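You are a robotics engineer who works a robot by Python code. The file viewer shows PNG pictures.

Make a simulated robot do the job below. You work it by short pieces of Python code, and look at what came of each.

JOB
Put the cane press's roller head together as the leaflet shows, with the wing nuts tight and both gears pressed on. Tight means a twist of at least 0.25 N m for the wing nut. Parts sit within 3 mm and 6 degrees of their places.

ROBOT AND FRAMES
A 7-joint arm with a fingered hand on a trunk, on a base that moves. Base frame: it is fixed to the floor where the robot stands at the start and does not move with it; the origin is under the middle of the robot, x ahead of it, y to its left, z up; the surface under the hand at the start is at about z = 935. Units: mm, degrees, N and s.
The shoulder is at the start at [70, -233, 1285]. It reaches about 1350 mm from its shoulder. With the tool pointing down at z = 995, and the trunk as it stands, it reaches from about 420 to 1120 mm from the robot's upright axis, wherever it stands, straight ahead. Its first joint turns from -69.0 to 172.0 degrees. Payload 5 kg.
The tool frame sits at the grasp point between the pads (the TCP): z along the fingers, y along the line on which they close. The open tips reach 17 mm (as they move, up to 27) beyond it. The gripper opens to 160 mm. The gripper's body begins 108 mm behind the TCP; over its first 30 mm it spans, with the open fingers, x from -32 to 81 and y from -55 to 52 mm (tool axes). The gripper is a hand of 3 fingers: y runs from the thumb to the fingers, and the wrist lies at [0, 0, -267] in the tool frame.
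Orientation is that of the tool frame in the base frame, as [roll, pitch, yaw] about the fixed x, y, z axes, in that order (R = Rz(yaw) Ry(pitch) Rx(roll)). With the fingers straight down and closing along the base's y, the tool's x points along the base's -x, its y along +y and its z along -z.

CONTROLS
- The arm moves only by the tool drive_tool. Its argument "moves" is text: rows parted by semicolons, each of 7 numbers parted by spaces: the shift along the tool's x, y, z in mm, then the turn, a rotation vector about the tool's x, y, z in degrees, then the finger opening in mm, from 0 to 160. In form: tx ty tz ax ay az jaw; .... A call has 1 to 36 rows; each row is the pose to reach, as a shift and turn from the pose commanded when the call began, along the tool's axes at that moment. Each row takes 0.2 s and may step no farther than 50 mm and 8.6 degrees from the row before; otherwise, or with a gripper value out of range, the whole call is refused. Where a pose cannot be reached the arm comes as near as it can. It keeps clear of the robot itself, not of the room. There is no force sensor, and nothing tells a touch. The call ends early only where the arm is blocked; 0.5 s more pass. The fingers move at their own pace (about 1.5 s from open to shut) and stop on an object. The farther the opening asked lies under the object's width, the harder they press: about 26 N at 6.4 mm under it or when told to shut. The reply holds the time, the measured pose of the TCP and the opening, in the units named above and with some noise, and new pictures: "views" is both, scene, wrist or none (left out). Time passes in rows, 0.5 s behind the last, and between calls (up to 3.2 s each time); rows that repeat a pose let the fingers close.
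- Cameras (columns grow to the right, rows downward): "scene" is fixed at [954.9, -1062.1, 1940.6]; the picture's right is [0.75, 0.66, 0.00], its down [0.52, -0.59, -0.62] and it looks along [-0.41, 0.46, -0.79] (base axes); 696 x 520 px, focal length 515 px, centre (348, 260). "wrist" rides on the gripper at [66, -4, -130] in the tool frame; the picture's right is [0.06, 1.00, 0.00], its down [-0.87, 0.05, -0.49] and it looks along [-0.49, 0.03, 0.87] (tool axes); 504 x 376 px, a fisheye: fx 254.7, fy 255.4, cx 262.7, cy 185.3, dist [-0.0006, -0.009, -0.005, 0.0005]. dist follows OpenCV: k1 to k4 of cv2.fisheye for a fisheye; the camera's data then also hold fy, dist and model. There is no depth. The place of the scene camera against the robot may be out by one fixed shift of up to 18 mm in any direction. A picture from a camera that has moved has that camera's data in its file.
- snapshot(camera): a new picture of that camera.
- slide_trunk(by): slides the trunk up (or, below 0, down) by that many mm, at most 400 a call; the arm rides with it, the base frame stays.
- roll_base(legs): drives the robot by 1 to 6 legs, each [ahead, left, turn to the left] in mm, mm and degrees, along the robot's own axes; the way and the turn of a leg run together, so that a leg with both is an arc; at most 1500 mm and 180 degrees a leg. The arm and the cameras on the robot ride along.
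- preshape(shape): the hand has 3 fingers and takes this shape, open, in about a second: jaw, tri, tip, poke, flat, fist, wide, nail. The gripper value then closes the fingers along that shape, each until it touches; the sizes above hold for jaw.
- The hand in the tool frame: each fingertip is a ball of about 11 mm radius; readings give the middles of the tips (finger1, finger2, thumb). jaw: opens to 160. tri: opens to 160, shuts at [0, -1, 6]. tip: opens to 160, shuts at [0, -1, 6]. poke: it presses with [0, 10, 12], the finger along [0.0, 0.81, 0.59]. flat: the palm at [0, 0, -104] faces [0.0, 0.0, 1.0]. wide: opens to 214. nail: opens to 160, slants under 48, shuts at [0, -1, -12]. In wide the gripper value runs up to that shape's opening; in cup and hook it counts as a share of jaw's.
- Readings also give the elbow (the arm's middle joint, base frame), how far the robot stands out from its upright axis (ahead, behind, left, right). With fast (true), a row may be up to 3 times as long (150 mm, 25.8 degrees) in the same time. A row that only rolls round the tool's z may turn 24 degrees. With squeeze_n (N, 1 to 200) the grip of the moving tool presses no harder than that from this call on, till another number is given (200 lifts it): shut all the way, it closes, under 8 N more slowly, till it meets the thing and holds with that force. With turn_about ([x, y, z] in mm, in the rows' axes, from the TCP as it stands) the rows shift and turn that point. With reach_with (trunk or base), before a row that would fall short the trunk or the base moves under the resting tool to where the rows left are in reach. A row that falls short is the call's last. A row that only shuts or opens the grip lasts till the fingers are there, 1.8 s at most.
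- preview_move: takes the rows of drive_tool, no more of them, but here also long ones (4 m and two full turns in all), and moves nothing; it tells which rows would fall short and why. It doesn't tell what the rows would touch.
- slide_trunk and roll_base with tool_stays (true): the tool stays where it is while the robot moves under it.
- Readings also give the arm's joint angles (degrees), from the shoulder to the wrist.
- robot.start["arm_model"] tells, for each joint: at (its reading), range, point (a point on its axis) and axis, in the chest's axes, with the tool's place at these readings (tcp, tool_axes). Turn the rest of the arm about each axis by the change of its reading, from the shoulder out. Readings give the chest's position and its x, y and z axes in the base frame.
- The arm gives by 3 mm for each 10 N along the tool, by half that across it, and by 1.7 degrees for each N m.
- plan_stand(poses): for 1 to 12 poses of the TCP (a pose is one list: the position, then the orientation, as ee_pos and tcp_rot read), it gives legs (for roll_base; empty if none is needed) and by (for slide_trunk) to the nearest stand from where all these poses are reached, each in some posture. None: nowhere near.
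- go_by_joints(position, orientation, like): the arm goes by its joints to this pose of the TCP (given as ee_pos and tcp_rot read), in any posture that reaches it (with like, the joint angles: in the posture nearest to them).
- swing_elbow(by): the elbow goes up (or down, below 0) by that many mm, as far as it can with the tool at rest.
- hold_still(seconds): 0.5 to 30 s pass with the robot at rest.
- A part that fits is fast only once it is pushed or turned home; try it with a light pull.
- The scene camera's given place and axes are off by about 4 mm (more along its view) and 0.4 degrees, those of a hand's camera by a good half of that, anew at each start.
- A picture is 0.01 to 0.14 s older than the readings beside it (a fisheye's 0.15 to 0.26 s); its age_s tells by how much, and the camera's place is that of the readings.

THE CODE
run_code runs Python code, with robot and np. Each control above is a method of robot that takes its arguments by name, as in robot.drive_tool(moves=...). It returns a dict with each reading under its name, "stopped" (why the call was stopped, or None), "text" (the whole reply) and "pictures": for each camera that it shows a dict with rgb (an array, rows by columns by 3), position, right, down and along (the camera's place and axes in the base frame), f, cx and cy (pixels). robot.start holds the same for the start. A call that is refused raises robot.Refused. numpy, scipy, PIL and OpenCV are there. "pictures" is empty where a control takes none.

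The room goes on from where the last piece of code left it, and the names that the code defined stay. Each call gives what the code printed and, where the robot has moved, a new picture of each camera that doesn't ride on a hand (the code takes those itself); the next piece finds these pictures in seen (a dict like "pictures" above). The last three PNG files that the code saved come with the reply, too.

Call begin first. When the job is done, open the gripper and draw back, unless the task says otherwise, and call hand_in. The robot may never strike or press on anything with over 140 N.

Request:
begin()

```text
The code runs in /workdir/runs/start0.
time_s: 0.0
ee_pos: [649.8, -244.1, 1313.2]
tcp_rot: [179.9, -0.1, -180.0]
opening: 159.9
shape: jaw
fingertips: [[15.3, 90.7, 7.5], [-15.2, 90.3, 6.9], [-0.9, -91.6, 5.9]]
joint angles: [-25.0, 146.8, 45.6, 111.3, -71.4, 46.6, 64.6]
elbow: [299.7, -518.6, 1712.3]
trunk travel left (down, up): [-675.0, 265.0]
robot x, y, heading: [-1.2, 4.4, -0.0]
stands out: [715.0, 280.0, 280.0, 622.0]
chest position: [5.1, -6.0, 1285.3]
chest axes: [[1.0, 0.0, -0.0034], [0.0, 1.0, 0.0038], [0.0034, -0.0038, 1.0]]
at 0 s; pictures: scene
```

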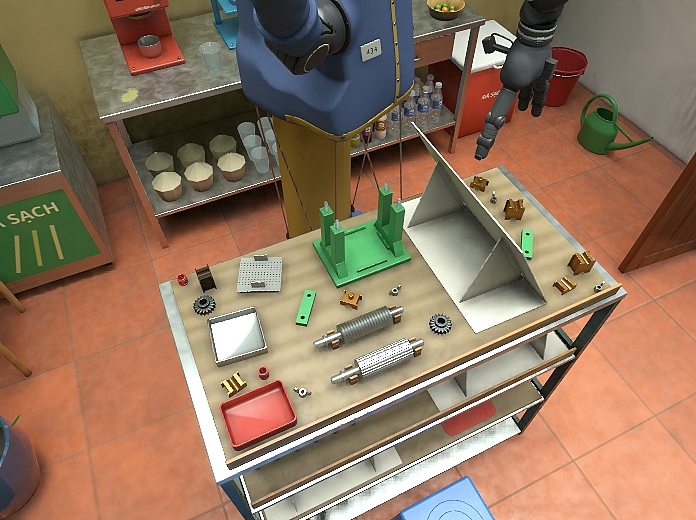

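```python
from PIL import Image
import cv2
print(robot.start.keys())
print(robot.start['arm_model'])
r=robot.snapshot(camera='scene')
p=r['pictures']['scene']
print({k:v for k,v in p.items() if k!='rgb'})
Image.fromarray(p['rgb']).crop((150,110,640,490)).resize((1470,1140),Image.LANCZOS).save('a.png')
r=robot.snapshot(camera='wrist')
p=r['pictures']['wrist']
print({k:v for k,v in p.items() if k!='rgb'})
Image.fromarray(p['rgb']).resize((1008,752),Image.LANCZOS).save('b.png')
print(r['text'])
```

```text
dict_keys(['stopped', 'text', 'time_s', 'ee_pos', 'tcp_rot', 'opening', 'shape', 'fingertips', 'joint angles', 'elbow', 'trunk travel left (down, up)', 'robot x, y, heading', 'stands out', 'chest position', 'chest axes', 'pictures', 'arm_model'])
{'at': [-24.97, 146.83, 45.59, 111.25, -71.38, 46.57, 64.56], 'range': [[-66.0, 170.0], [-23.0, 147.0], [-147.0, 147.0], [2.0, 144.0], [-84.0, 84.0], [-115.0, 115.0], [-172.0, 172.0]], 'point': [[65.7, -140.4, 1.3], [65.7, -228.3, 1.6], [124.7, -320.0, 130.0], [292.7, -511.4, 431.9], [578.0, -202.2, 365.8], [640.2, -232.0, 301.5], [640.5, -232.4, 246.5]], 'axis': [[0.0, -1.0, 0.0038], [-0.908, 0.0016, 0.419], [0.3507, -0.5443, 0.7621], [-0.4882, 0.5882, 0.6448], [0.6165, -0.2905, 0.7318], [0.4296, 0.903, -0.0035], [0.0059, -0.0067, -1.0]], 'slides': [False, False, False, False, False, False, False], 'tcp': [641.7, -233.8, 34.8], 'tool_axes': [[-1.0, 0.0, -0.0059], [0.0001, 1.0, -0.0067], [0.0059, -0.0067, -1.0]]}
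{'position': array([  954.9, -1062.1,  1940.6]), 'right': array([0.7529, 0.6582, 0.    ]), 'down': array([ 0.5177, -0.5922, -0.6175]), 'along': array([-0.4064,  0.4649, -0.7865]), 'f': 515.1, 'cx': 348.0, 'cy': 260.0, 'age_s': 0.085}
{'position': array([ 585. , -248. , 1443.2]), 'right': array([-0.0616,  0.9981,  0.0013]), 'down': array([0.8708, 0.0531, 0.4888]), 'along': array([ 0.4878,  0.0313, -0.8724]), 'f': 254.7, 'cx': 262.7, 'cy': 185.3, 'fy': 255.4, 'dist': array([-0.0006, -0.009 , -0.005 ,  0.0005]), 'model': 'fisheye', 'age_s': 0.226}
taken
at 0 s; pictures: a.png, b.png
```

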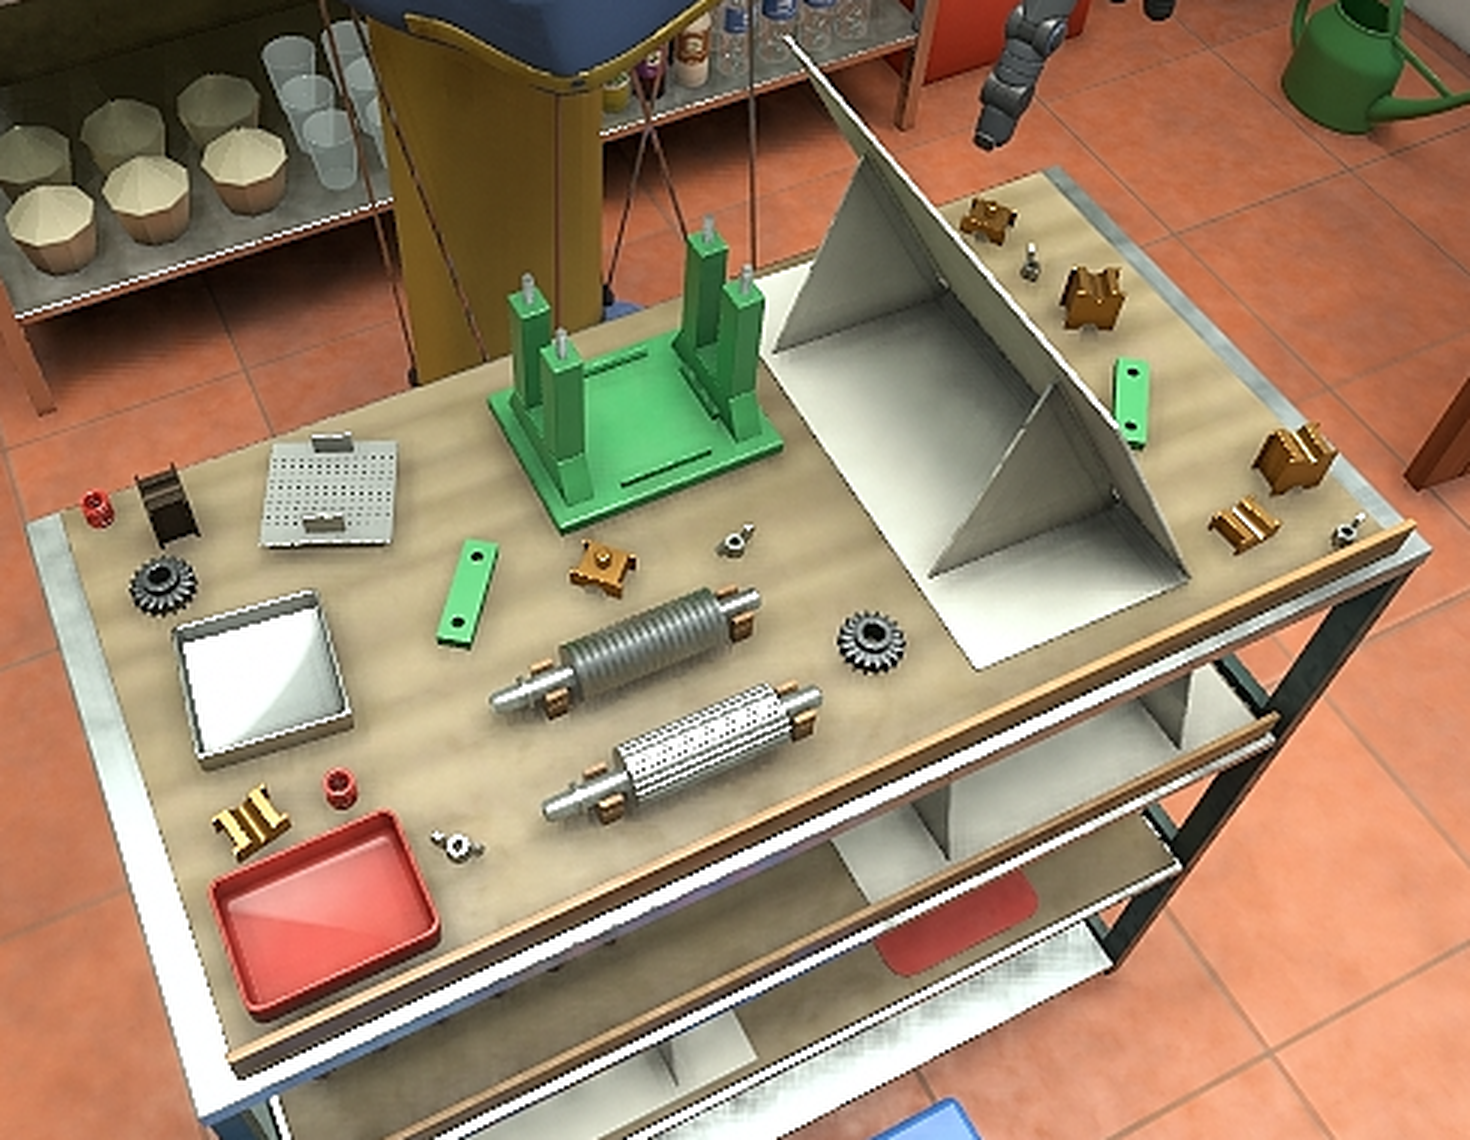

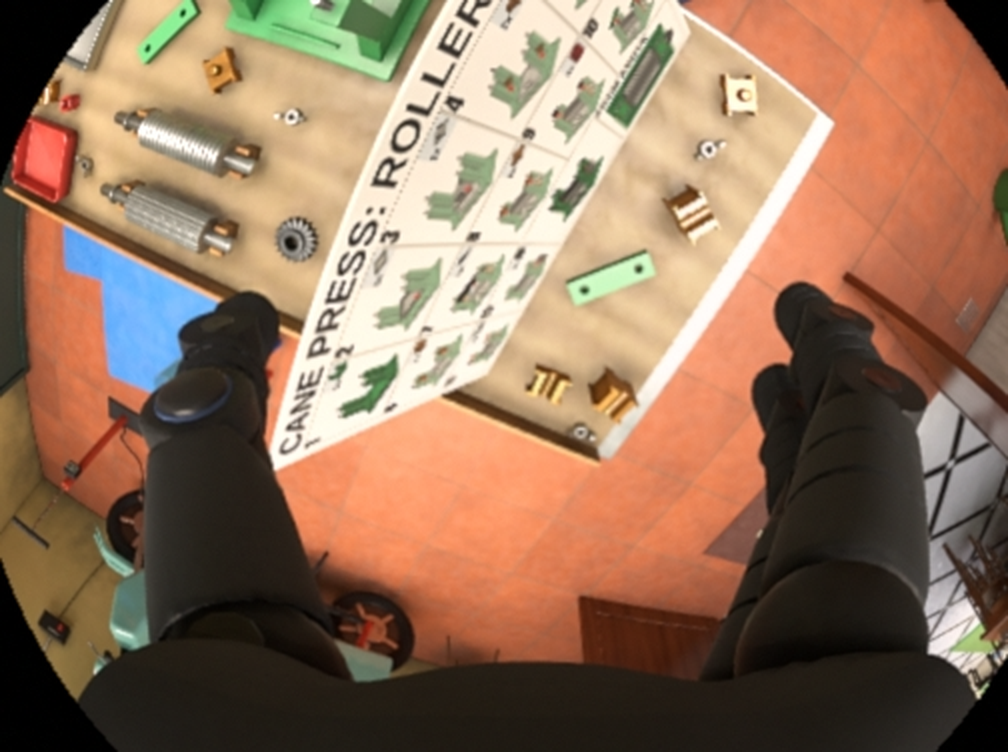

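```python
src = r'''
import numpy as np, cv2, time
from PIL import Image, ImageDraw
from scipy.spatial.transform import Rotation as Rot
np.set_printoptions(precision=2,suppress=True,linewidth=160)
def ray(p,u,v):
    if p.get('model')=='fisheye':
        x=(u-p['cx'])/p['f']; y=(v-p['cy'])/p['fy']
        td=np.hypot(x,y); th=td; k=p['dist']
        for i in range(10):
            th=td/(1+k[0]*th**2+k[1]*th**4+k[2]*th**6+k[3]*th**8)
        s=np.sin(th)/max(td,1e-9)
        d=np.array([x*s,y*s,np.cos(th)])
    else:
        d=np.array([(u-p['cx'])/p['f'],(v-p['cy'])/p['f'],1.])
    w=d[0]*np.array(p['right'])+d[1]*np.array(p['down'])+d[2]*np.array(p['along'])
    return w/np.linalg.norm(w)
def bp(p,u,v,z=935):
    d=ray(p,u,v); o=np.array(p['position'])
    return o+d*(z-o[2])/d[2]
def proj(p,X):
    X=np.asarray(X,float)
    d=X-np.array(p['position'])
    x=d@np.array(p['right']); y=d@np.array(p['down']); z=d@np.array(p['along'])
    if p.get('model')=='fisheye':
        r=np.hypot(x,y); th=np.arctan2(r,z); k=p['dist']
        td=th*(1+k[0]*th**2+k[1]*th**4+k[2]*th**6+k[3]*th**8)
        s=td/np.maximum(r,1e-9)
        return np.stack([p['cx']+p['f']*x*s,p['cy']+p['fy']*y*s],-1)
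    return np.stack([p['cx']+p['f']*x/z,p['cy']+p['f']*y/z],-1)
def tri(obs):
    A=np.zeros((3,3));b=np.zeros(3)
    for p,u,v in obs:
        d=ray(p,u,v);M=np.eye(3)-np.outer(d,d);A+=M;b+=M@np.array(p['position'])
    X=np.linalg.solve(A,b)
    return X,[np.round(proj(p,X)-np.array([u,v]),1) for p,u,v in obs]
def Rm(rpy): return Rot.from_euler('xyz',rpy,degrees=True).as_matrix()
def rpy(R): return Rot.from_matrix(R).as_euler('xyz',degrees=True)
def RV(v): return Rot.from_rotvec(np.array(v,float),degrees=True).as_matrix()
def rv(R): return Rot.from_matrix(R).as_rotvec(degrees=True)
def Rz(a): return RV([0,0,a])
def Rx(a): return RV([a,0,0])
def Ry(a): return RV([0,a,0])
RD=np.diag([-1.,1,-1])
'''
open('h.py','w').write(src)
exec(src)
sc=robot.start['pictures']['scene']
def S(u,v,z=935): return bp(sc,150+(u+.5)/3-.5,110+(v+.5)/3-.5,z)
for n,(u,v) in dict(t1=(27,520),t2=(1057,167),t3=(1432,550),t4=(205,1120),l1=(980,668),l2=(1188,578),l3=(757,280),f1=(563,535),f2=(783,452),f3=(490,408),b1=(985,225),n1=(1031,265),b2=(1093,305),bar=(1132,402),b3=(1295,465),b4=(1245,525),n2=(1346,535),gear=(871,645),n3=(735,543),b5=(603,572),bar2=(468,595),sieve=(328,495),tray=(262,685),gear2=(163,588),blk=(168,515),red=(97,512),b6=(250,825),red2=(340,792),n4=(457,848),rtray=(325,920)).items():
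    print(n,S(u,v))
pw=p
print(tri([(sc,150+785/3,110+37/3),(pw,222,-5)]))
print(tri([(sc,150+1057/3,110+384/3),(pw,139,234)]))
```

```text
t1 [ 139.59 -819.34  935.  ]
t2 [541.84  89.19 935.  ]
t3 [ 996.98 -108.35  935.  ]
t4 [  599.65 -1021.63   935.  ]
l1 [ 786.62 -433.64  935.  ]
l2 [ 864.9  -258.81  935.  ]
l3 [ 416.15 -222.76  935.  ]
f1 [ 471.94 -548.21  935.  ]
f2 [ 553.03 -366.15  935.  ]
f3 [ 337.98 -491.33  935.  ]
b1 [532.98 -25.54 935.  ]
n1 [593.02 -42.78 935.  ]
b2 [661.19 -49.86 935.  ]
bar [ 743.56 -127.98  935.  ]
b3 [ 877.89 -100.18  935.  ]
b4 [ 874.91 -183.02  935.  ]
n2 [ 939.75 -139.25  935.  ]
gear [ 714.06 -470.73  935.  ]
n3 [ 579.46 -464.46  935.  ]
b5 [ 518.9  -553.87  935.  ]
bar2 [ 454.47 -638.41  935.  ]
sieve [ 302.39 -644.    935.  ]
tray [ 394.68 -795.4   935.  ]
gear2 [ 272.37 -789.09  935.  ]
blk [ 220.58 -742.    935.  ]
red [ 175.35 -777.6   935.  ]
b6 [ 472.28 -874.48  935.  ]
red2 [ 501.12 -816.24  935.  ]
n4 [ 592.48 -791.87  935.  ]
rtray [ 561.68 -886.4   935.  ]
(array([ 504.68, -292.55, 1262.85]), [array([16.7,  8. ]), array([-17.2, -43.9])])
(array([ 772.89, -396.64, 1219.71]), [array([ 8.8, -1.4]), array([ -6.9, -10.7])])
at 0 s; pictures: none, as the robot has not moved
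```

```python
src2 = r'''
TH=-23.7
W=Rz(TH)   # table->world
def toT(p):
    q=dict(p)
    for k in ['position','right','down','along']: q[k]=W.T@np.array(p[k],float)
    return q
class St: pass
def upd(r):
    st.r=r
    st.p=W.T@np.array(r['ee_pos']); st.R=W.T@Rm(r['tcp_rot']); st.open=r['opening']
def sync():
    st.cp=st.p.copy(); st.cR=st.R.copy()
def rep(r=None):
    r=r or st.r
    print('t',r['time_s'],'p',st.p,'err',st.p-st.cp,'rerr',rv(st.R@st.cR.T),'open',r['opening'],'q',np.round(r['joint angles']).astype(int).tolist(),'stop',r['stopped'])
def rowsfor(way,step=40,astep=7,long=False):
    rows=[];p0=st.cp.copy();R0=st.cR.copy();j0=st.jaw
    for (p,R,j) in way:
        p=p0 if p is None else np.array(p,float); R=R0 if R is None else R; j=j0 if j is None else j
        w=rv(R0.T@R)
        n=1 if long else max(1,int(np.ceil(np.linalg.norm(p-p0)/step-1e-6)),int(np.ceil(np.linalg.norm(w)/astep-1e-6)))
        for i in range(1,n+1):
            rows.append((p0+(p-p0)*i/n,R0@RV(w*i/n),j))
        p0,R0,j0=p,R,j
    return rows
def txt(rows):
    return '; '.join(' '.join('%.3f'%x for x in [*(st.cR.T@(p-st.cp)),*rv(st.cR.T@R),j]) for p,R,j in rows)
def runrows(rows,quiet=False,**kw):
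    while rows:
        n=min(36,len(rows))
        for i in range(n):
            if np.linalg.norm(rv(st.cR.T@rows[i][1]))>170: n=i;break
        ch,rows=rows[:n],rows[n:]
        r=robot.drive_tool(moves=txt(ch),**kw); upd(r)
        st.cp,st.cR,st.jaw=ch[-1][0].copy(),ch[-1][1].copy(),ch[-1][2]
        if r['stopped'] or 'short' in r['text']:
            rep(); print(r['text']); sync(); raise RuntimeError('stopped')
    if not quiet: rep()
    return r
def path(way,step=40,astep=7,quiet=False,**kw): return runrows(rowsfor(way,step,astep),quiet,**kw)
def mv(p=None,R=None,j=None,step=40,astep=7,quiet=False,**kw): return path([(p,R,j)],step,astep,quiet,**kw)
def rel(d,**kw): return mv(st.cp+np.array(d,float),**kw)
def prev(way):
    r=robot.preview_move(moves=txt(rowsfor(way,long=True))); print(r['text']); return r
def gj(p,R,like=None):
    kw={} if like is None else dict(like=list(like))
    r=robot.go_by_joints(position=[float(x) for x in W@np.array(p,float)],orientation=[float(x) for x in rpy(W@R)],**kw); upd(r)
    st.cp=np.array(p,float);st.cR=R.copy(); rep(); return r
def snap(cam='wrist'):
    p=toT(robot.snapshot(camera=cam)['pictures'][cam]); p['tp']=st.p.copy(); p['tR']=st.R.copy(); p['cp']=st.cp.copy(); p['cR']=st.cR.copy(); p['tips']=st.r['fingertips']; pics.append(p); p['id']=len(pics)-1; return p
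def show(p,name='a.png',s=2,box=None):
    im=Image.fromarray(p['rgb'])
    if box: im=im.crop(box)
    im.resize((int(im.width*s),int(im.height*s)),Image.LANCZOS).save(name)
CAMP=np.array([66,-4,-130.])
CAMR=np.array([[0.0616,0.9981,0],[-0.8708,0.0531,-0.4888],[-0.4878,0.0313,0.8724]]).T
def campose(C,along,down):
    al=np.array(along,float);al/=np.linalg.norm(al)
    dn=np.array(down,float);dn-=al*(dn@al);dn/=np.linalg.norm(dn)
    R=np.stack([np.cross(dn,al),dn,al],1)@CAMR.T
    R=Rot.from_matrix(R).as_matrix()
    return np.array(C,float)-R@CAMP,R
'''
open('h2.py','w').write(src2)
exec(src2)
st=St(); pics=[]
upd(robot.start); sync(); st.jaw=160
rep()
scT=toT(sc)
def S(u,v,z=935): return bp(scT,150+(u+.5)/3-.5,110+(v+.5)/3-.5,z)
for n,(u,v) in dict(l1=(980,668),l2=(1188,578),l3=(757,280),f1=(563,535),f2=(783,452),f3=(490,408),b1=(985,225),n1=(1031,265),b2=(1093,305),bar=(1132,402),b3=(1295,465),b4=(1245,525),n2=(1346,535),gear=(871,645),n3=(735,543),b5=(603,572),bar2=(468,595),sieve=(328,495),tray=(262,685),gear2=(163,588),blk=(168,515),red=(97,512),b6=(250,825),red2=(340,792),n4=(457,848),rtray=(325,920)).items():
    print(n,S(u,v))
pwT=toT(pw)
print(tri([(scT,150+1057/3,110+384/3),(pwT,139,234)]))
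for dn in [(0,0,1),(0,0,-1),(1,0,0)]:
    P,R=campose((680,380,1230),(0,-1,-.45),dn); print(dn,P,R[:,2])
    prev([((st.cp[0],200,1350),None,None),(P,R,None)])
```

```text
t 0.0 p [ 693.11   37.67 1313.2 ] err [0. 0. 0.] rerr [0. 0. 0.] open 159.9 q [-25, 147, 46, 111, -71, 47, 65] stop None
l1 [894.58 -80.88 935.  ]
l2 [895.98 110.66 935.  ]
l3 [470.59 -36.7  935.  ]
f1 [ 652.49 -312.28  935.  ]
f2 [ 653.57 -112.98  935.  ]
f3 [ 506.97 -314.04  935.  ]
b1 [498.3  190.85 935.  ]
n1 [560.2  199.19 935.  ]
b2 [625.47 220.11 935.  ]
bar [732.29 181.69 935.  ]
b3 [844.12 261.14 935.  ]
b4 [874.68 184.09 935.  ]
n2 [916.46 250.23 935.  ]
gear [ 843.04 -144.01  935.  ]
n3 [ 717.28 -192.38  935.  ]
b5 [ 697.77 -298.58  935.  ]
bar2 [ 672.75 -401.9   935.  ]
sieve [ 535.75 -468.14  935.  ]
tray [ 681.11 -569.68  935.  ]
gear2 [ 566.57 -613.06  935.  ]
blk [ 500.22 -590.76  935.  ]
red [ 473.12 -641.54  935.  ]
b6 [ 783.94 -610.9   935.  ]
red2 [ 786.94 -545.98  935.  ]
n4 [ 860.8  -486.94  935.  ]
rtray [ 870.6  -585.88  935.  ]
(array([ 867.14,  -52.52, 1219.71]), [array([ 8.8, -1.4]), array([ -6.9, -10.7])])
(0, 0, 1) [ 679.84  249.51 1164.85] [-0.   -0.59 -0.8 ]
would fall short: row 1, 2 (row 1: joint 2, 5 at its end (1 is at the shoulder); short by 105.0 mm and 1.0 degrees; another posture of the arm reaches the last pose; with reach_with the robot looks for a place from which the rows are in reach)
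fingertips at the last pose, as now bent (base frame): [[807.0, -77.0, 1154.0], [796.0, -98.0, 1172.0], [639.0, -5.0, 1158.0]]
(0, 0, -1) [ 680.16  244.7  1175.54] [ 0.   -1.    0.09]
would fall short: row 1, 2 (row 1: joint 2, 5 at its end (1 is at the shoulder); short by 105.0 mm and 1.0 degrees; no clear posture reaches the last pose from here; it does with the base 0.0 mm ahead and 450.0 to the left and the trunk moved by -150.0; with reach_with the robot looks for a place from which the rows are in reach)
fingertips at the last pose, as now bent (base frame): [[635.0, -17.0, 1186.0], [636.0, -20.0, 1156.0], [803.0, -89.0, 1182.0]]
(1, 0, 0) [ 674.14  247.04 1170.34] [-0.49 -0.8  -0.36]
would fall short: row 1, 2 (row 1: joint 2, 5 at its end (1 is at the shoulder); short by 105.0 mm and 1.0 degrees; no clear posture reaches the last pose from here; it does with the base 300.0 mm ahead and 0.0 to the left; it does with the tool turned by [17.0, -10.0, -23.0] degrees about the base axes; with reach_with the robot looks for a place from which the rows are in reach)
fingertips at the last pose, as now bent (base frame): [[720.0, -6.0, 1087.0], [738.0, -30.0, 1083.0], [694.0, -76.0, 1254.0]]
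at 0 s; pictures: scene
```

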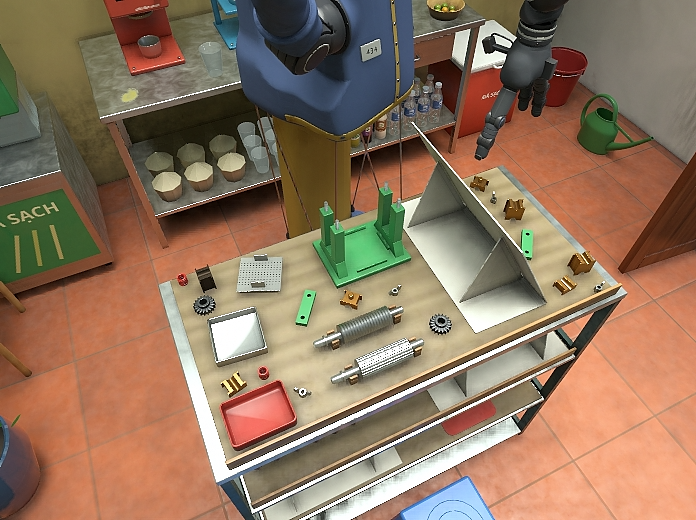

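```python
src3 = r'''
from scipy.optimize import least_squares
AM=robot.start['arm_model']
Q0=np.array(AM['at']);QR=np.array(AM['range']);PT=np.array(AM['point']);AX=np.array(AM['axis']);AX/=np.linalg.norm(AX,axis=1)[:,None]
def rod(a,t):
    K=np.array([[0,-a[2],a[1]],[a[2],0,-a[0]],[-a[1],a[0],0]]);return np.eye(3)+np.sin(t)*K+(1-np.cos(t))*K@K
def fk(q,dz=0,full=False):
    R=np.eye(3);t=np.zeros(3);pts=[]
    for i in range(7):
        pts.append(R@PT[i]+t)
        Ri=rod(AX[i],np.radians(q[i]-Q0[i]));ti=PT[i]-Ri@PT[i]
        t=R@ti+t;R=R@Ri
    p=R@np.array(AM['tcp'])+t;Rt=R@np.array(AM['tool_axes']).T
    C=np.array(st.r['chest axes']).T;c=np.array(st.r['chest position'])+[0,0,dz]
    if full: return [W.T@(C@x+c) for x in pts]
    return W.T@(C@p+c),W.T@C@Rt
def ik(P,R,q0,dz=0,w=0.02):
    mid=QR.mean(1);half=(QR[:,1]-QR[:,0])/2
    def f(q):
        p,r=fk(q,dz);return np.r_[(p-P),rv(r@R.T)*5,((q-mid)/half)**3*w*50]
    s=least_squares(f,np.clip(q0,QR[:,0]+1,QR[:,1]-1),bounds=(QR[:,0],QR[:,1]),max_nfev=60)
    return s.x,np.linalg.norm(s.fun[:6])
def iks(P,R,dz=0,n=10):
    out=[];rng=np.random.default_rng(0)
    for i in range(n):
        q,e=ik(P,R,rng.uniform(QR[:,0],QR[:,1])*.8 if i else np.array(st.r['joint angles']),dz)
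        if e<2 and not any(np.abs(q-o).max()<10 for o in out): out.append(q)
    for q in out: print('  ',np.round(q).astype(int).tolist(),'margin',round(np.minimum(q-QR[:,0],QR[:,1]-q).min()),'elbow',fk(q,dz,True)[3].round())
    return out
'''
open('h3.py','w').write(src3); exec(src3)
print(fk(Q0))
for dz in [0,150,260]:
  print('dz',dz)
  for P,R in [campose((680,280,1230),(0,-1,-.6),(0,0,1)),((580,-210,1080),RD),((580,-210,1080),Rz(90)@RD),((580,-210,1080),Rz(-90)@RD),((850,240,960),RD),((560,-600,960),RD)]:
    print(P,R[:,0]); iks(np.array(P),R,dz,6)
```

```text
(array([ 688.8 ,   40.33, 1317.03]), array([[-0.92, -0.4 ,  0.  ],
       [-0.4 ,  0.92, -0.  ],
       [-0.  , -0.  , -1.  ]]))
dz 0
[ 679.84  158.05 1150.  ] [ 0.06  0.87 -0.5 ]
(580, -210, 1080) [-1.  0.  0.]
   [-6, 126, 8, 142, -60, 21, 86] margin 2 elbow [ 408. -567. 1616.]
(580, -210, 1080) [-0. -1.  0.]
   [-7, 126, 8, 142, -60, 21, -4] margin 2 elbow [ 408. -567. 1616.]
(580, -210, 1080) [-0.  1.  0.]
(850, 240, 960) [-1.  0.  0.]
   [111, 21, -124, 85, -66, 22, 87] margin 18 elbow [ 692. -138. 1461.]
(560, -600, 960) [-1.  0.  0.]
   [32, 127, -64, 122, -53, 14, 32] margin 20 elbow [ 211. -675. 1560.]
   [126, 24, 102, 122, 50, 14, 56] margin 22 elbow [ 637. -260. 1574.]
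   [18, 132, -62, 123, -39, 16, 35] margin 15 elbow [ 255. -625. 1625.]
dz 150
[ 679.84  158.05 1150.  ] [ 0.06  0.87 -0.5 ]
(580, -210, 1080) [-1.  0.  0.]
   [-27, 122, 9, 141, -55, 2, 86] margin 3 elbow [ 507. -551. 1686.]
(580, -210, 1080) [-0. -1.  0.]
   [-27, 122, 9, 141, -55, 2, -4] margin 3 elbow [ 507. -551. 1686.]
(580, -210, 1080) [-0.  1.  0.]
(850, 240, 960) [-1.  0.  0.]
   [98, 21, -119, 81, -65, 11, 84] margin 19 elbow [ 717. -131. 1489.]
(560, -600, 960) [-1.  0.  0.]
   [23, 117, -71, 118, -40, 3, 32] margin 26 elbow [ 297. -690. 1645.]
   [131, 39, 120, 119, 27, 5, 52] margin 25 elbow [ 611. -400. 1695.]
   [-22, 129, -58, 119, -4, 7, 43] margin 18 elbow [ 472. -545. 1736.]
dz 260
[ 679.84  158.05 1150.  ] [ 0.06  0.87 -0.5 ]
(580, -210, 1080) [-1.  0.  0.]
   [-46, 122, 11, 137, -47, -10, 83] margin 7 elbow [ 571. -524. 1729.]
   [95, 77, -113, 136, -76, -12, 81] margin 8 elbow [ 520. -618. 1544.]
(580, -210, 1080) [-0. -1.  0.]
   [-46, 122, 11, 137, -47, -10, -7] margin 7 elbow [ 571. -523. 1729.]
(580, -210, 1080) [-0.  1.  0.]
   [-51, 114, 22, 137, -57, -11, 172] margin 0 elbow [ 554. -567. 1672.]
   [94, 78, -112, 136, -77, -12, 171] margin 1 elbow [ 520. -618. 1543.]
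(850, 240, 960) [-1.  0.  0.]
   [89, 20, -118, 74, -62, 6, 80] margin 22 elbow [ 717. -116. 1516.]
   [31, -1, -14, 80, 18, -111, -70] margin 4 elbow [ 443.  -42. 1081.]
   [84, 22, -108, 73, -69, 0, 76] margin 15 elbow [ 715. -133. 1476.]
(560, -600, 960) [-1.  0.  0.]
   [1, 110, -64, 113, -26, -1, 34] margin 31 elbow [ 388. -676. 1703.]
   [140, 57, 132, 113, 2, 1, 45] margin 15 elbow [ 538. -552. 1744.]
   [-21, 115, -53, 113, -13, 1, 39] margin 31 elbow [ 458. -625. 1734.]
   [-62, 60, 49, 109, -79, -18, 16] margin 4 elbow [ 164. -731. 1403.]
at 0 s; pictures: none, as the robot has not moved
```

```python
show(sc,'a.png',3,(60,0,560,300))
for uv in [(166,246),(455,166),(437,160)]:
    print(bp(sc,*uv,0),bp(scT,*uv,0))
for uv in [(97,117),(484,20)]:
    print([bp(sc,*uv,z) for z in (700,800,900)])
def iks2(P,R,off,n=6,dz=0):
    return iks(np.array(P,float)-np.array(off),R,dz,n)
for off,dz in [((-200,100,0),100),((-200,300,0),100),((-100,400,0),100)]:
  print('off',off,dz)
  for P,R in [campose((680,280,1230),(0,-1,-.6),(0,0,1)),campose((680,230,1260),(0,-1,-.8),(1,0,0)),((580,-210,1080),RD),((850,240,960),RD),((560,-600,960),RD)]:
    print(P,R[:,0]); iks2(P,R,off,6,dz)
```

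```text
[-775.88 -435.75    0.  ] [-535.29 -710.86    0.  ]
[-37.2  981.84   0.  ] [-428.71  884.08    0.  ]
[-142.05  957.02    0.  ] [-514.75  819.21    0.  ]
[array([-894.68, -439.71,  700.  ]), array([-745.6 , -489.88,  800.  ]), array([-596.51, -540.04,  900.  ])]
[array([-161.43, 1212.73,  700.  ]), array([ -71.45, 1029.36,  800.  ]), array([ 18.54, 846.  , 900.  ])]
off (-200, 100, 0) 100
[ 679.84  158.05 1150.  ] [ 0.06  0.87 -0.5 ]
[ 674.14  116.1  1169.09] [-0.87  0.42  0.26]
   [110, -22, 147, 67, -34, 99, 86] margin 0 elbow [ 547.  194. 1533.]
(580, -210, 1080) [-1.  0.  0.]
   [-24, 123, 3, 114, -56, 18, 62] margin 24 elbow [ 492. -554. 1652.]
(850, 240, 960) [-1.  0.  0.]
   [97, 19, -125, 50, -69, 26, 57] margin 15 elbow [ 715. -113. 1434.]
(560, -600, 960) [-1.  0.  0.]
   [-1, 111, -42, 89, -48, 22, 23] margin 36 elbow [ 401. -662. 1564.]
   [-22, 123, -43, 91, -21, 29, 38] margin 24 elbow [ 474. -579. 1637.]
off (-200, 300, 0) 100
[ 679.84  158.05 1150.  ] [ 0.06  0.87 -0.5 ]
   [125, -23, 136, 101, 24, 42, -153] margin 0 elbow [ 492.  173. 1663.]
[ 674.14  116.1  1169.09] [-0.87  0.42  0.26]
(580, -210, 1080) [-1.  0.  0.]
   [-6, 121, -23, 105, -54, 22, 41] margin 26 elbow [ 414. -611. 1653.]
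(850, 240, 960) [-1.  0.  0.]
   [99, 38, -120, 63, -71, 17, 49] margin 13 elbow [ 709. -295. 1438.]
(560, -600, 960) [-1.  0.  0.]
   [-5, 103, -40, 59, -55, 34, -1] margin 29 elbow [ 416. -677. 1487.]
   [147, 64, 129, 66, -4, 46, 37] margin 18 elbow [ 496. -602. 1560.]
   [20, 46, 69, 66, -11, -115, -132] margin 0 elbow [ 457. -520. 1045.]
   [-40, 119, -54, 66, 11, 45, 48] margin 26 elbow [ 523. -580. 1558.]
   [-63, 86, 57, 48, -84, 3, -22] margin 0 elbow [ 385. -701. 1363.]
off (-100, 400, 0) 100
[ 679.84  158.05 1150.  ] [ 0.06  0.87 -0.5 ]
   [-40, 144, 20, 114, -76, 18, 169] margin 3 elbow [ 582. -346. 1721.]
   [128, -23, 133, 117, 21, 30, -164] margin 0 elbow [ 475.  165. 1693.]
[ 674.14  116.1  1169.09] [-0.87  0.42  0.26]
(580, -210, 1080) [-1.  0.  0.]
   [15, 123, -48, 109, -52, 21, 32] margin 24 elbow [ 310. -651. 1664.]
(850, 240, 960) [-1.  0.  0.]
   [-60, 137, 26, 89, -48, 22, 66] margin 6 elbow [ 659. -372. 1565.]
   [104, 54, -121, 85, -71, 10, 55] margin 13 elbow [ 656. -442. 1453.]
(560, -600, 960) [-1.  0.  0.]
   [15, 104, -68, 54, -50, 40, -7] margin 34 elbow [ 371. -698. 1486.]
   [15, 51, 85, 59, -31, -114, -125] margin 1 elbow [ 426. -574. 1077.]
   [-43, 113, -70, 58, 35, 45, 58] margin 23 elbow [ 498. -616. 1514.]
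at 0 s; pictures: a.png
```

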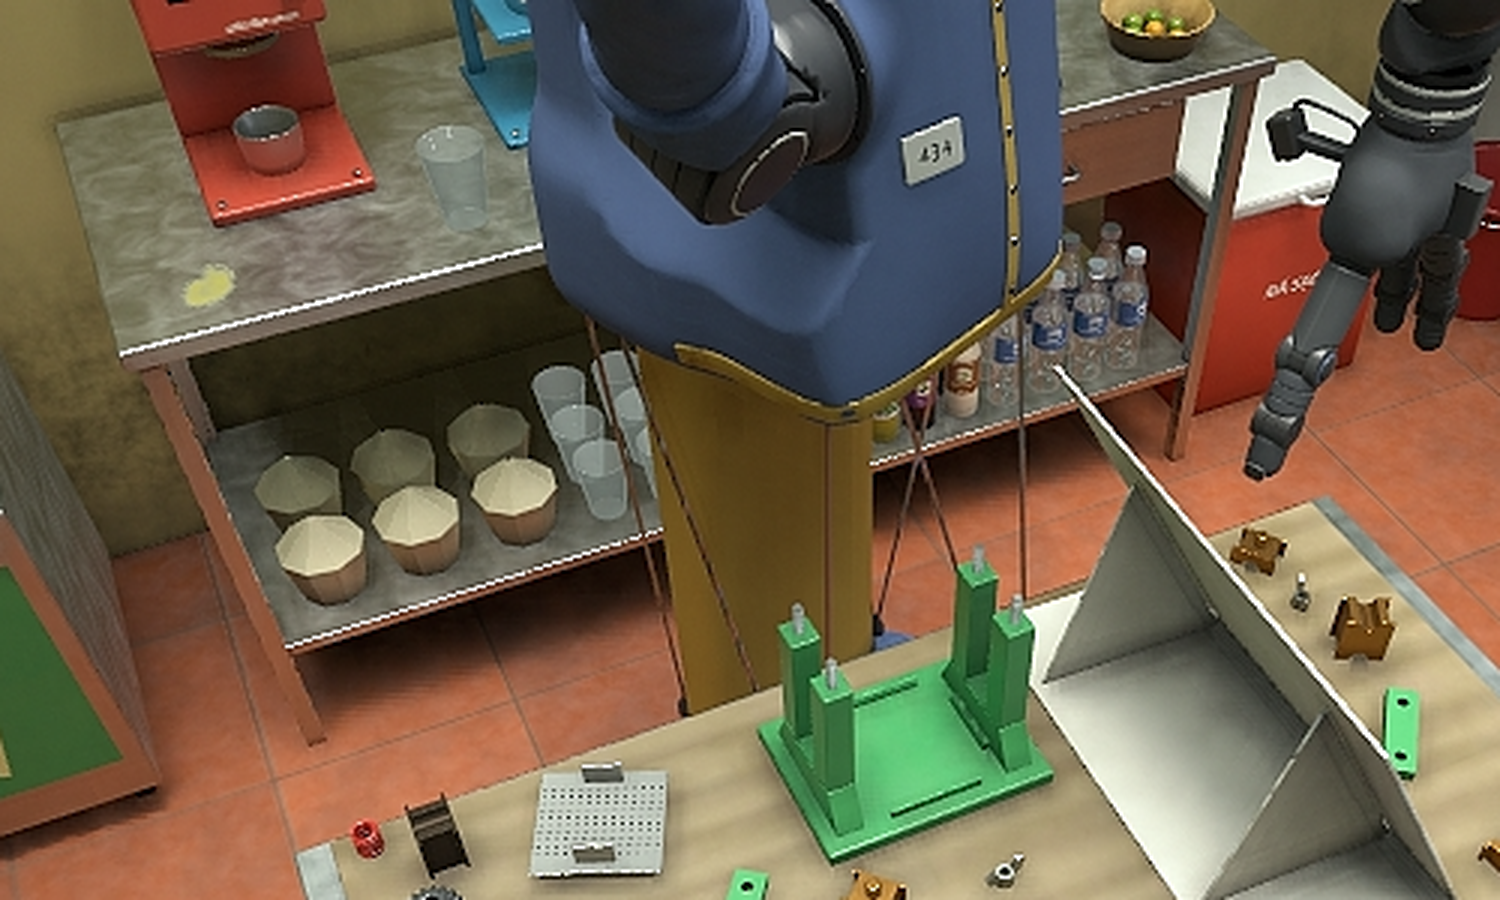

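```python
def ikb(P,R,base,q0):
    a,b,phi,dz=base
    M=Rz(23.7-phi)
    return ik(M@(np.array(P,float)-[a,b,0]),M@R,q0,dz)
keys=[((580,-210,1080),RD),((580,-290,1200),RD),((850,260,960),RD),((500,190,960),RD),((560,-610,960),RD),((860,-490,960),RD),((680,60,1300),RD)]
t=time.time()
for base in [(-80,150,0,100),(-80,150,-30,100),(-80,150,-60,100),(-80,0,-30,100),(-80,300,-30,100),(-80,150,-30,250),(-80,150,-30,-50)]:
    print(base)
    for P,R in keys:
        q,e=ikb(P,R,base,np.array([-10,120,-20,100,-50,20,50.]))
        print('   ',P,np.round(q).astype(int).tolist(),round(e,1))
print(time.time()-t)
```

```text
(-80, 150, 0, 100)
    (580, -210, 1080) [-45, 135, 32, 119, -56, 16, 63] 0.0
    (580, -290, 1200) [-30, 133, 24, 115, -61, 27, 52] 0.0
    (850, 260, 960) [-66, 147, 52, 106, -32, 7, 74] 256.0
    (500, 190, 960) [-66, 147, 54, 130, -44, 0, 91] 127.3
    (560, -610, 960) [-42, 120, 4, 92, -47, 21, 22] 0.0
    (860, -490, 960) [-66, 147, 11, 65, -29, 40, 43] 23.0
    (680, 60, 1300) [-61, 147, 80, 103, -84, 25, 70] 38.8
(-80, 150, -30, 100)
    (580, -210, 1080) [-66, 147, 65, 113, -56, 11, 51] 105.8
    (580, -290, 1200) [-66, 147, 76, 104, -74, 18, 43] 63.2
    (850, 260, 960) [-66, 147, 61, 123, -21, 1, 61] 535.6
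    (500, 190, 960) [-66, 147, 59, 137, -29, -1, 69] 329.0
    (560, -610, 960) [-66, 147, 37, 85, -45, 21, 23] 49.3
    (860, -490, 960) [-66, 147, 45, 88, -30, 12, 31] 255.0
    (680, 60, 1300) [-66, 147, 85, 118, -50, 16, 67] 260.6
(-80, 150, -60, 100)
    (580, -210, 1080) [-66, 147, 68, 126, -32, 5, 37] 348.2
    (580, -290, 1200) [-66, 147, 76, 120, -40, 10, 36] 304.0
    (850, 260, 960) [-66, 147, 68, 139, -17, -1, 46] 781.5
    (500, 190, 960) [-66, 147, 64, 144, -22, 2, 48] 514.7
    (560, -610, 960) [-66, 147, 52, 105, -29, 6, 15] 315.9
    (860, -490, 960) [-66, 147, 58, 110, -20, 3, 20] 558.3
    (680, 60, 1300) [-66, 147, 87, 133, -30, 10, 56] 488.2
(-80, 0, -30, 100)
    (580, -210, 1080) [-66, 147, 67, 122, -48, 8, 61] 174.3
    (580, -290, 1200) [-66, 147, 79, 115, -65, 16, 57] 119.5
    (850, 260, 960) [-66, 147, 63, 127, -19, 0, 65] 633.8
    (500, 190, 960) [-66, 147, 62, 140, -25, -2, 73] 435.8
    (560, -610, 960) [-66, 147, 44, 98, -47, 14, 33] 57.9
    (860, -490, 960) [-66, 147, 49, 97, -30, 9, 38] 277.1
    (680, 60, 1300) [-66, 147, 85, 123, -40, 13, 75] 346.1
(-80, 300, -30, 100)
    (580, -210, 1080) [-66, 147, 61, 102, -62, 15, 39] 56.5
    (580, -290, 1200) [-66, 147, 71, 90, -81, 19, 26] 28.0
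    (850, 260, 960) [-66, 147, 58, 118, -24, 2, 56] 447.8
    (500, 190, 960) [-66, 147, 56, 132, -35, 0, 64] 232.3
    (560, -610, 960) [-66, 147, 27, 73, -37, 28, 16] 69.0
    (860, -490, 960) [-66, 147, 40, 80, -28, 16, 26] 254.3
    (680, 60, 1300) [-66, 147, 85, 110, -61, 18, 56] 190.0
(-80, 150, -30, 250)
    (580, -210, 1080) [-66, 147, 49, 116, -38, 4, 49] 152.9
    (580, -290, 1200) [-66, 147, 59, 108, -56, 12, 45] 83.4
    (850, 260, 960) [-66, 147, 53, 124, -18, -1, 57] 597.2
    (500, 190, 960) [-66, 147, 47, 136, -22, -6, 60] 396.3
    (560, -610, 960) [-66, 147, 23, 92, -24, 13, 29] 125.5
    (860, -490, 960) [-66, 147, 36, 93, -21, 8, 33] 324.2
    (680, 60, 1300) [-66, 147, 73, 121, -41, 9, 64] 273.5
(-80, 150, -30, -50)
    (580, -210, 1080) [-66, 147, 81, 109, -73, 18, 50] 90.3
    (580, -290, 1200) [-61, 147, 85, 100, -84, 24, 39] 73.1
    (850, 260, 960) [-66, 147, 69, 121, -26, 4, 64] 491.6
    (500, 190, 960) [-66, 147, 74, 136, -39, 6, 77] 284.3
    (560, -610, 960) [-66, 147, 53, 76, -70, 24, 11] 13.4
    (860, -490, 960) [-66, 147, 56, 83, -43, 16, 28] 213.5
    (680, 60, 1300) [-57, 147, 88, 114, -51, 25, 71] 267.1
3.4711058139801025
at 0 s; pictures: none, as the robot has not moved
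```

```python
keys=[((580,-210,1080),RD),((580,-290,1200),RD),((850,260,960),RD),((500,190,960),RD),((560,-610,960),RD),((860,-490,960),RD),((680,60,1300),RD),((680,150,1060),Rz(-90)@RD)]
for base in [(-80,200,45,100),(-80,350,45,100),(-80,350,24,100),(-80,200,70,100),(-80,300,60,0),(-80,300,60,200),(-80,500,45,100)]:
    print(base)
    for P,R in keys:
        q,e=ikb(P,R,base,np.array([-10,120,-20,100,-50,20,50.]))
        print('   ',P,np.round(q).astype(int).tolist(),round(e,1))
```

```text
(-80, 200, 45, 100)
    (580, -210, 1080) [42, 135, -73, 128, -55, 13, 47] 0.0
    (580, -290, 1200) [45, 144, -68, 121, -64, 26, 35] 0.0
    (850, 260, 960) [-50, 127, 16, 98, -47, 18, 81] 0.0
    (500, 190, 960) [-37, 120, 7, 144, -51, -10, 107] 0.0
    (560, -610, 960) [5, 119, -115, 88, 20, 31, 43] 0.0
    (860, -490, 960) [10, 110, -75, 66, -33, 41, 27] 0.0
    (680, 60, 1300) [15, 134, -18, 122, -66, 36, 72] 0.0
    (680, 150, 1060) [-19, 98, 18, 124, -84, 5, 172] 1.1
(-80, 350, 45, 100)
    (580, -210, 1080) [41, 140, -85, 116, -47, 20, 30] 0.0
    (580, -290, 1200) [40, 146, -80, 106, -56, 31, 19] 0.0
    (850, 260, 960) [-34, 117, 0, 101, -50, 15, 70] 0.0
    (500, 190, 960) [-29, 141, -40, 144, -7, -10, 83] 5.7
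    (560, -610, 960) [49, 121, -128, 62, -21, 46, 11] 0.0
    (860, -490, 960) [10, 100, -89, 39, -23, 59, 25] 0.0
    (680, 60, 1300) [27, 138, -37, 119, -67, 35, 55] 0.0
    (680, 150, 1060) [16, 119, -39, 125, -57, 11, 160] 0.0
(-80, 350, 24, 100)
    (580, -210, 1080) [17, 123, -47, 116, -53, 18, 37] 0.0
    (580, -290, 1200) [20, 131, -47, 108, -59, 30, 26] 0.0
    (850, 260, 960) [-62, 140, 30, 91, -49, 20, 71] 0.0
    (500, 190, 960) [-46, 126, 18, 139, -50, -6, 91] 0.0
    (560, -610, 960) [10, 111, -73, 68, -34, 39, 7] 0.0
    (860, -490, 960) [-64, 117, -18, 43, -11, 58, 41] 0.0
    (680, 60, 1300) [-7, 133, 3, 114, -65, 36, 60] 0.0
    (680, 150, 1060) [-36, 124, 19, 119, -58, 14, 163] 0.0
(-80, 200, 70, 100)
    (580, -210, 1080) [-21, 130, -123, 123, 47, 17, 57] 0.1
    (580, -290, 1200) [-15, 134, -138, 114, 53, 30, 58] 0.0
    (850, 260, 960) [10, 115, -52, 105, -46, 14, 77] 0.0
    (500, 190, 960) [-21, 136, -61, 144, 0, -9, 91] 27.4
    (560, -610, 960) [-66, 75, -114, 66, 84, -6, 81] 23.7
    (860, -490, 960) [61, 124, -134, 55, -31, 48, 21] 0.0
    (680, 60, 1300) [49, 147, -54, 123, -78, 33, 60] 0.0
    (680, 150, 1060) [43, 131, -71, 130, -57, 10, 167] 0.0
(-80, 300, 60, 0)
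    (580, -210, 1080) [62, 147, -81, 107, -84, 22, 21] 59.3
    (580, -290, 1200) [44, 147, -85, 86, -84, 43, -2] 84.3
    (850, 260, 960) [6, 120, -39, 106, -52, 21, 71] 0.0
    (500, 190, 960) [-7, 147, -64, 144, -7, 9, 81] 41.5
    (560, -610, 960) [55, 139, -133, 64, -32, 49, 2] 0.0
    (860, -490, 960) [49, 115, -122, 42, -40, 59, 11] 0.0
    (680, 60, 1300) [41, 147, -44, 114, -84, 41, 46] 0.0
    (680, 150, 1060) [39, 134, -57, 128, -63, 20, 159] 0.0
(-80, 300, 60, 200)
    (580, -210, 1080) [-21, 124, -110, 115, 38, 12, 55] 0.0
    (580, -290, 1200) [-13, 130, -125, 109, 43, 26, 54] 0.0
    (850, 260, 960) [-5, 105, -37, 100, -47, 8, 69] 0.0
    (500, 190, 960) [12, 113, -73, 141, -30, -23, 80] 0.0
    (560, -610, 960) [-65, 70, -108, 38, 80, 0, 94] 0.0
    (860, -490, 960) [-66, 70, -47, 11, 53, 59, 94] 0.0
    (680, 60, 1300) [43, 142, -63, 124, -64, 25, 58] 0.0
    (680, 150, 1060) [40, 120, -76, 126, -51, 2, 159] 0.0
(-80, 500, 45, 100)
    (580, -210, 1080) [16, 137, -100, 101, -11, 33, 32] 0.0
    (580, -290, 1200) [35, 142, -92, 88, -47, 41, 7] 0.0
    (850, 260, 960) [-12, 112, -26, 99, -49, 16, 57] 0.0
    (500, 190, 960) [32, 125, -78, 140, -42, -7, 60] 0.0
    (560, -610, 960) [77, 115, -147, 29, -38, 56, -11] 33.9
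    (860, -490, 960) [59, 96, -147, 23, -6, 63, 35] 54.7
    (680, 60, 1300) [32, 142, -52, 110, -66, 36, 37] 0.0
    (680, 150, 1060) [32, 125, -62, 120, -55, 14, 142] 0.0
at 0 s; pictures: none, as the robot has not moved
```

```python
r=robot.slide_trunk(by=100); upd(r); sync(); rep()
r=robot.roll_base(legs=[[82,335,0],[0,0,8]]); upd(r); sync(); print(r['text']); rep()
print(fk(r['joint angles']))
```

```text
t 1.8 p [ 693.92   38.57 1411.7 ] err [0. 0. 0.] rerr [0. 0. 0.] open 159.9 q [-25, 147, 46, 111, -71, 47, 64] stop None
time_s: 4.8
ee_pos: [758.5, 180.1, 1413.9]
tcp_rot: [179.8, 0.0, -172.2]
opening: 160.0
shape: jaw
fingertips: [[14.2, 89.8, 5.4], [-14.8, 89.1, 6.0], [-0.9, -91.6, 5.9]]
joint angles: [-24.7, 146.8, 45.5, 111.2, -71.4, 46.8, 64.4]
elbow: [448.3, -139.4, 1811.7]
trunk travel left (down, up): [-773.0, 167.0]
robot x, y, heading: [80.7, 333.0, 7.6]
stands out: [713.0, 280.0, 280.0, 625.0]
chest position: [85.9, 330.0, 1382.5]
chest axes: [[0.9906, 0.1368, -0.0021], [-0.1368, 0.9906, 0.0052], [0.0028, -0.0049, 1.0]]
t 4.8 p [ 622.14  469.79 1413.9 ] err [0. 0. 0.] rerr [0. 0. 0.] open 160.0 q [-25, 147, 46, 111, -71, 47, 64] stop None
(array([ 614.9 ,  472.44, 1417.25]), array([[-0.85, -0.52,  0.  ],
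       [-0.52,  0.85,  0.  ],
       [-0.  ,  0.  , -1.  ]]))
at 5 s; pictures: scene
```

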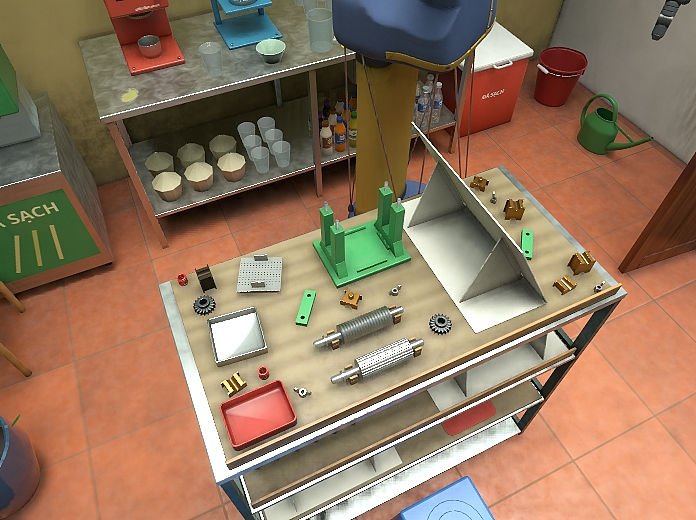

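```python
mv((680,250,1300),RD)
mv((680,220,1250),Rz(-90)@RD)
p=snap(); show(p,'a.png',2)
mv((680,200,1110))
p=snap(); Image.fromarray(p['rgb'][::-1,::-1]).resize((1512,1128),Image.LANCZOS).save('b.png')
```

```text
t 7.3 p [ 676.77  253.29 1300.  ] err [-3.23  3.29  0.  ] rerr [-0.1 -0.2 -0. ] open 160.0 q [-14, 131, 22, 121, -71, 34, 81] stop None
t 10.4 p [ 678.94  223.22 1250.8 ] err [-1.06  3.22  0.8 ] rerr [-0.2 -0.1  0.1] open 160.0 q [-14, 126, 20, 123, -72, 29, 170] stop None
t 11.7 p [ 679.44  202.91 1111.7 ] err [-0.56  2.91  1.7 ] rerr [-0.2 -0.1  0. ] open 160.0 q [-24, 120, 16, 126, -65, 16, 171] stop None
at 12 s; pictures: scene, a.png, b.png
```

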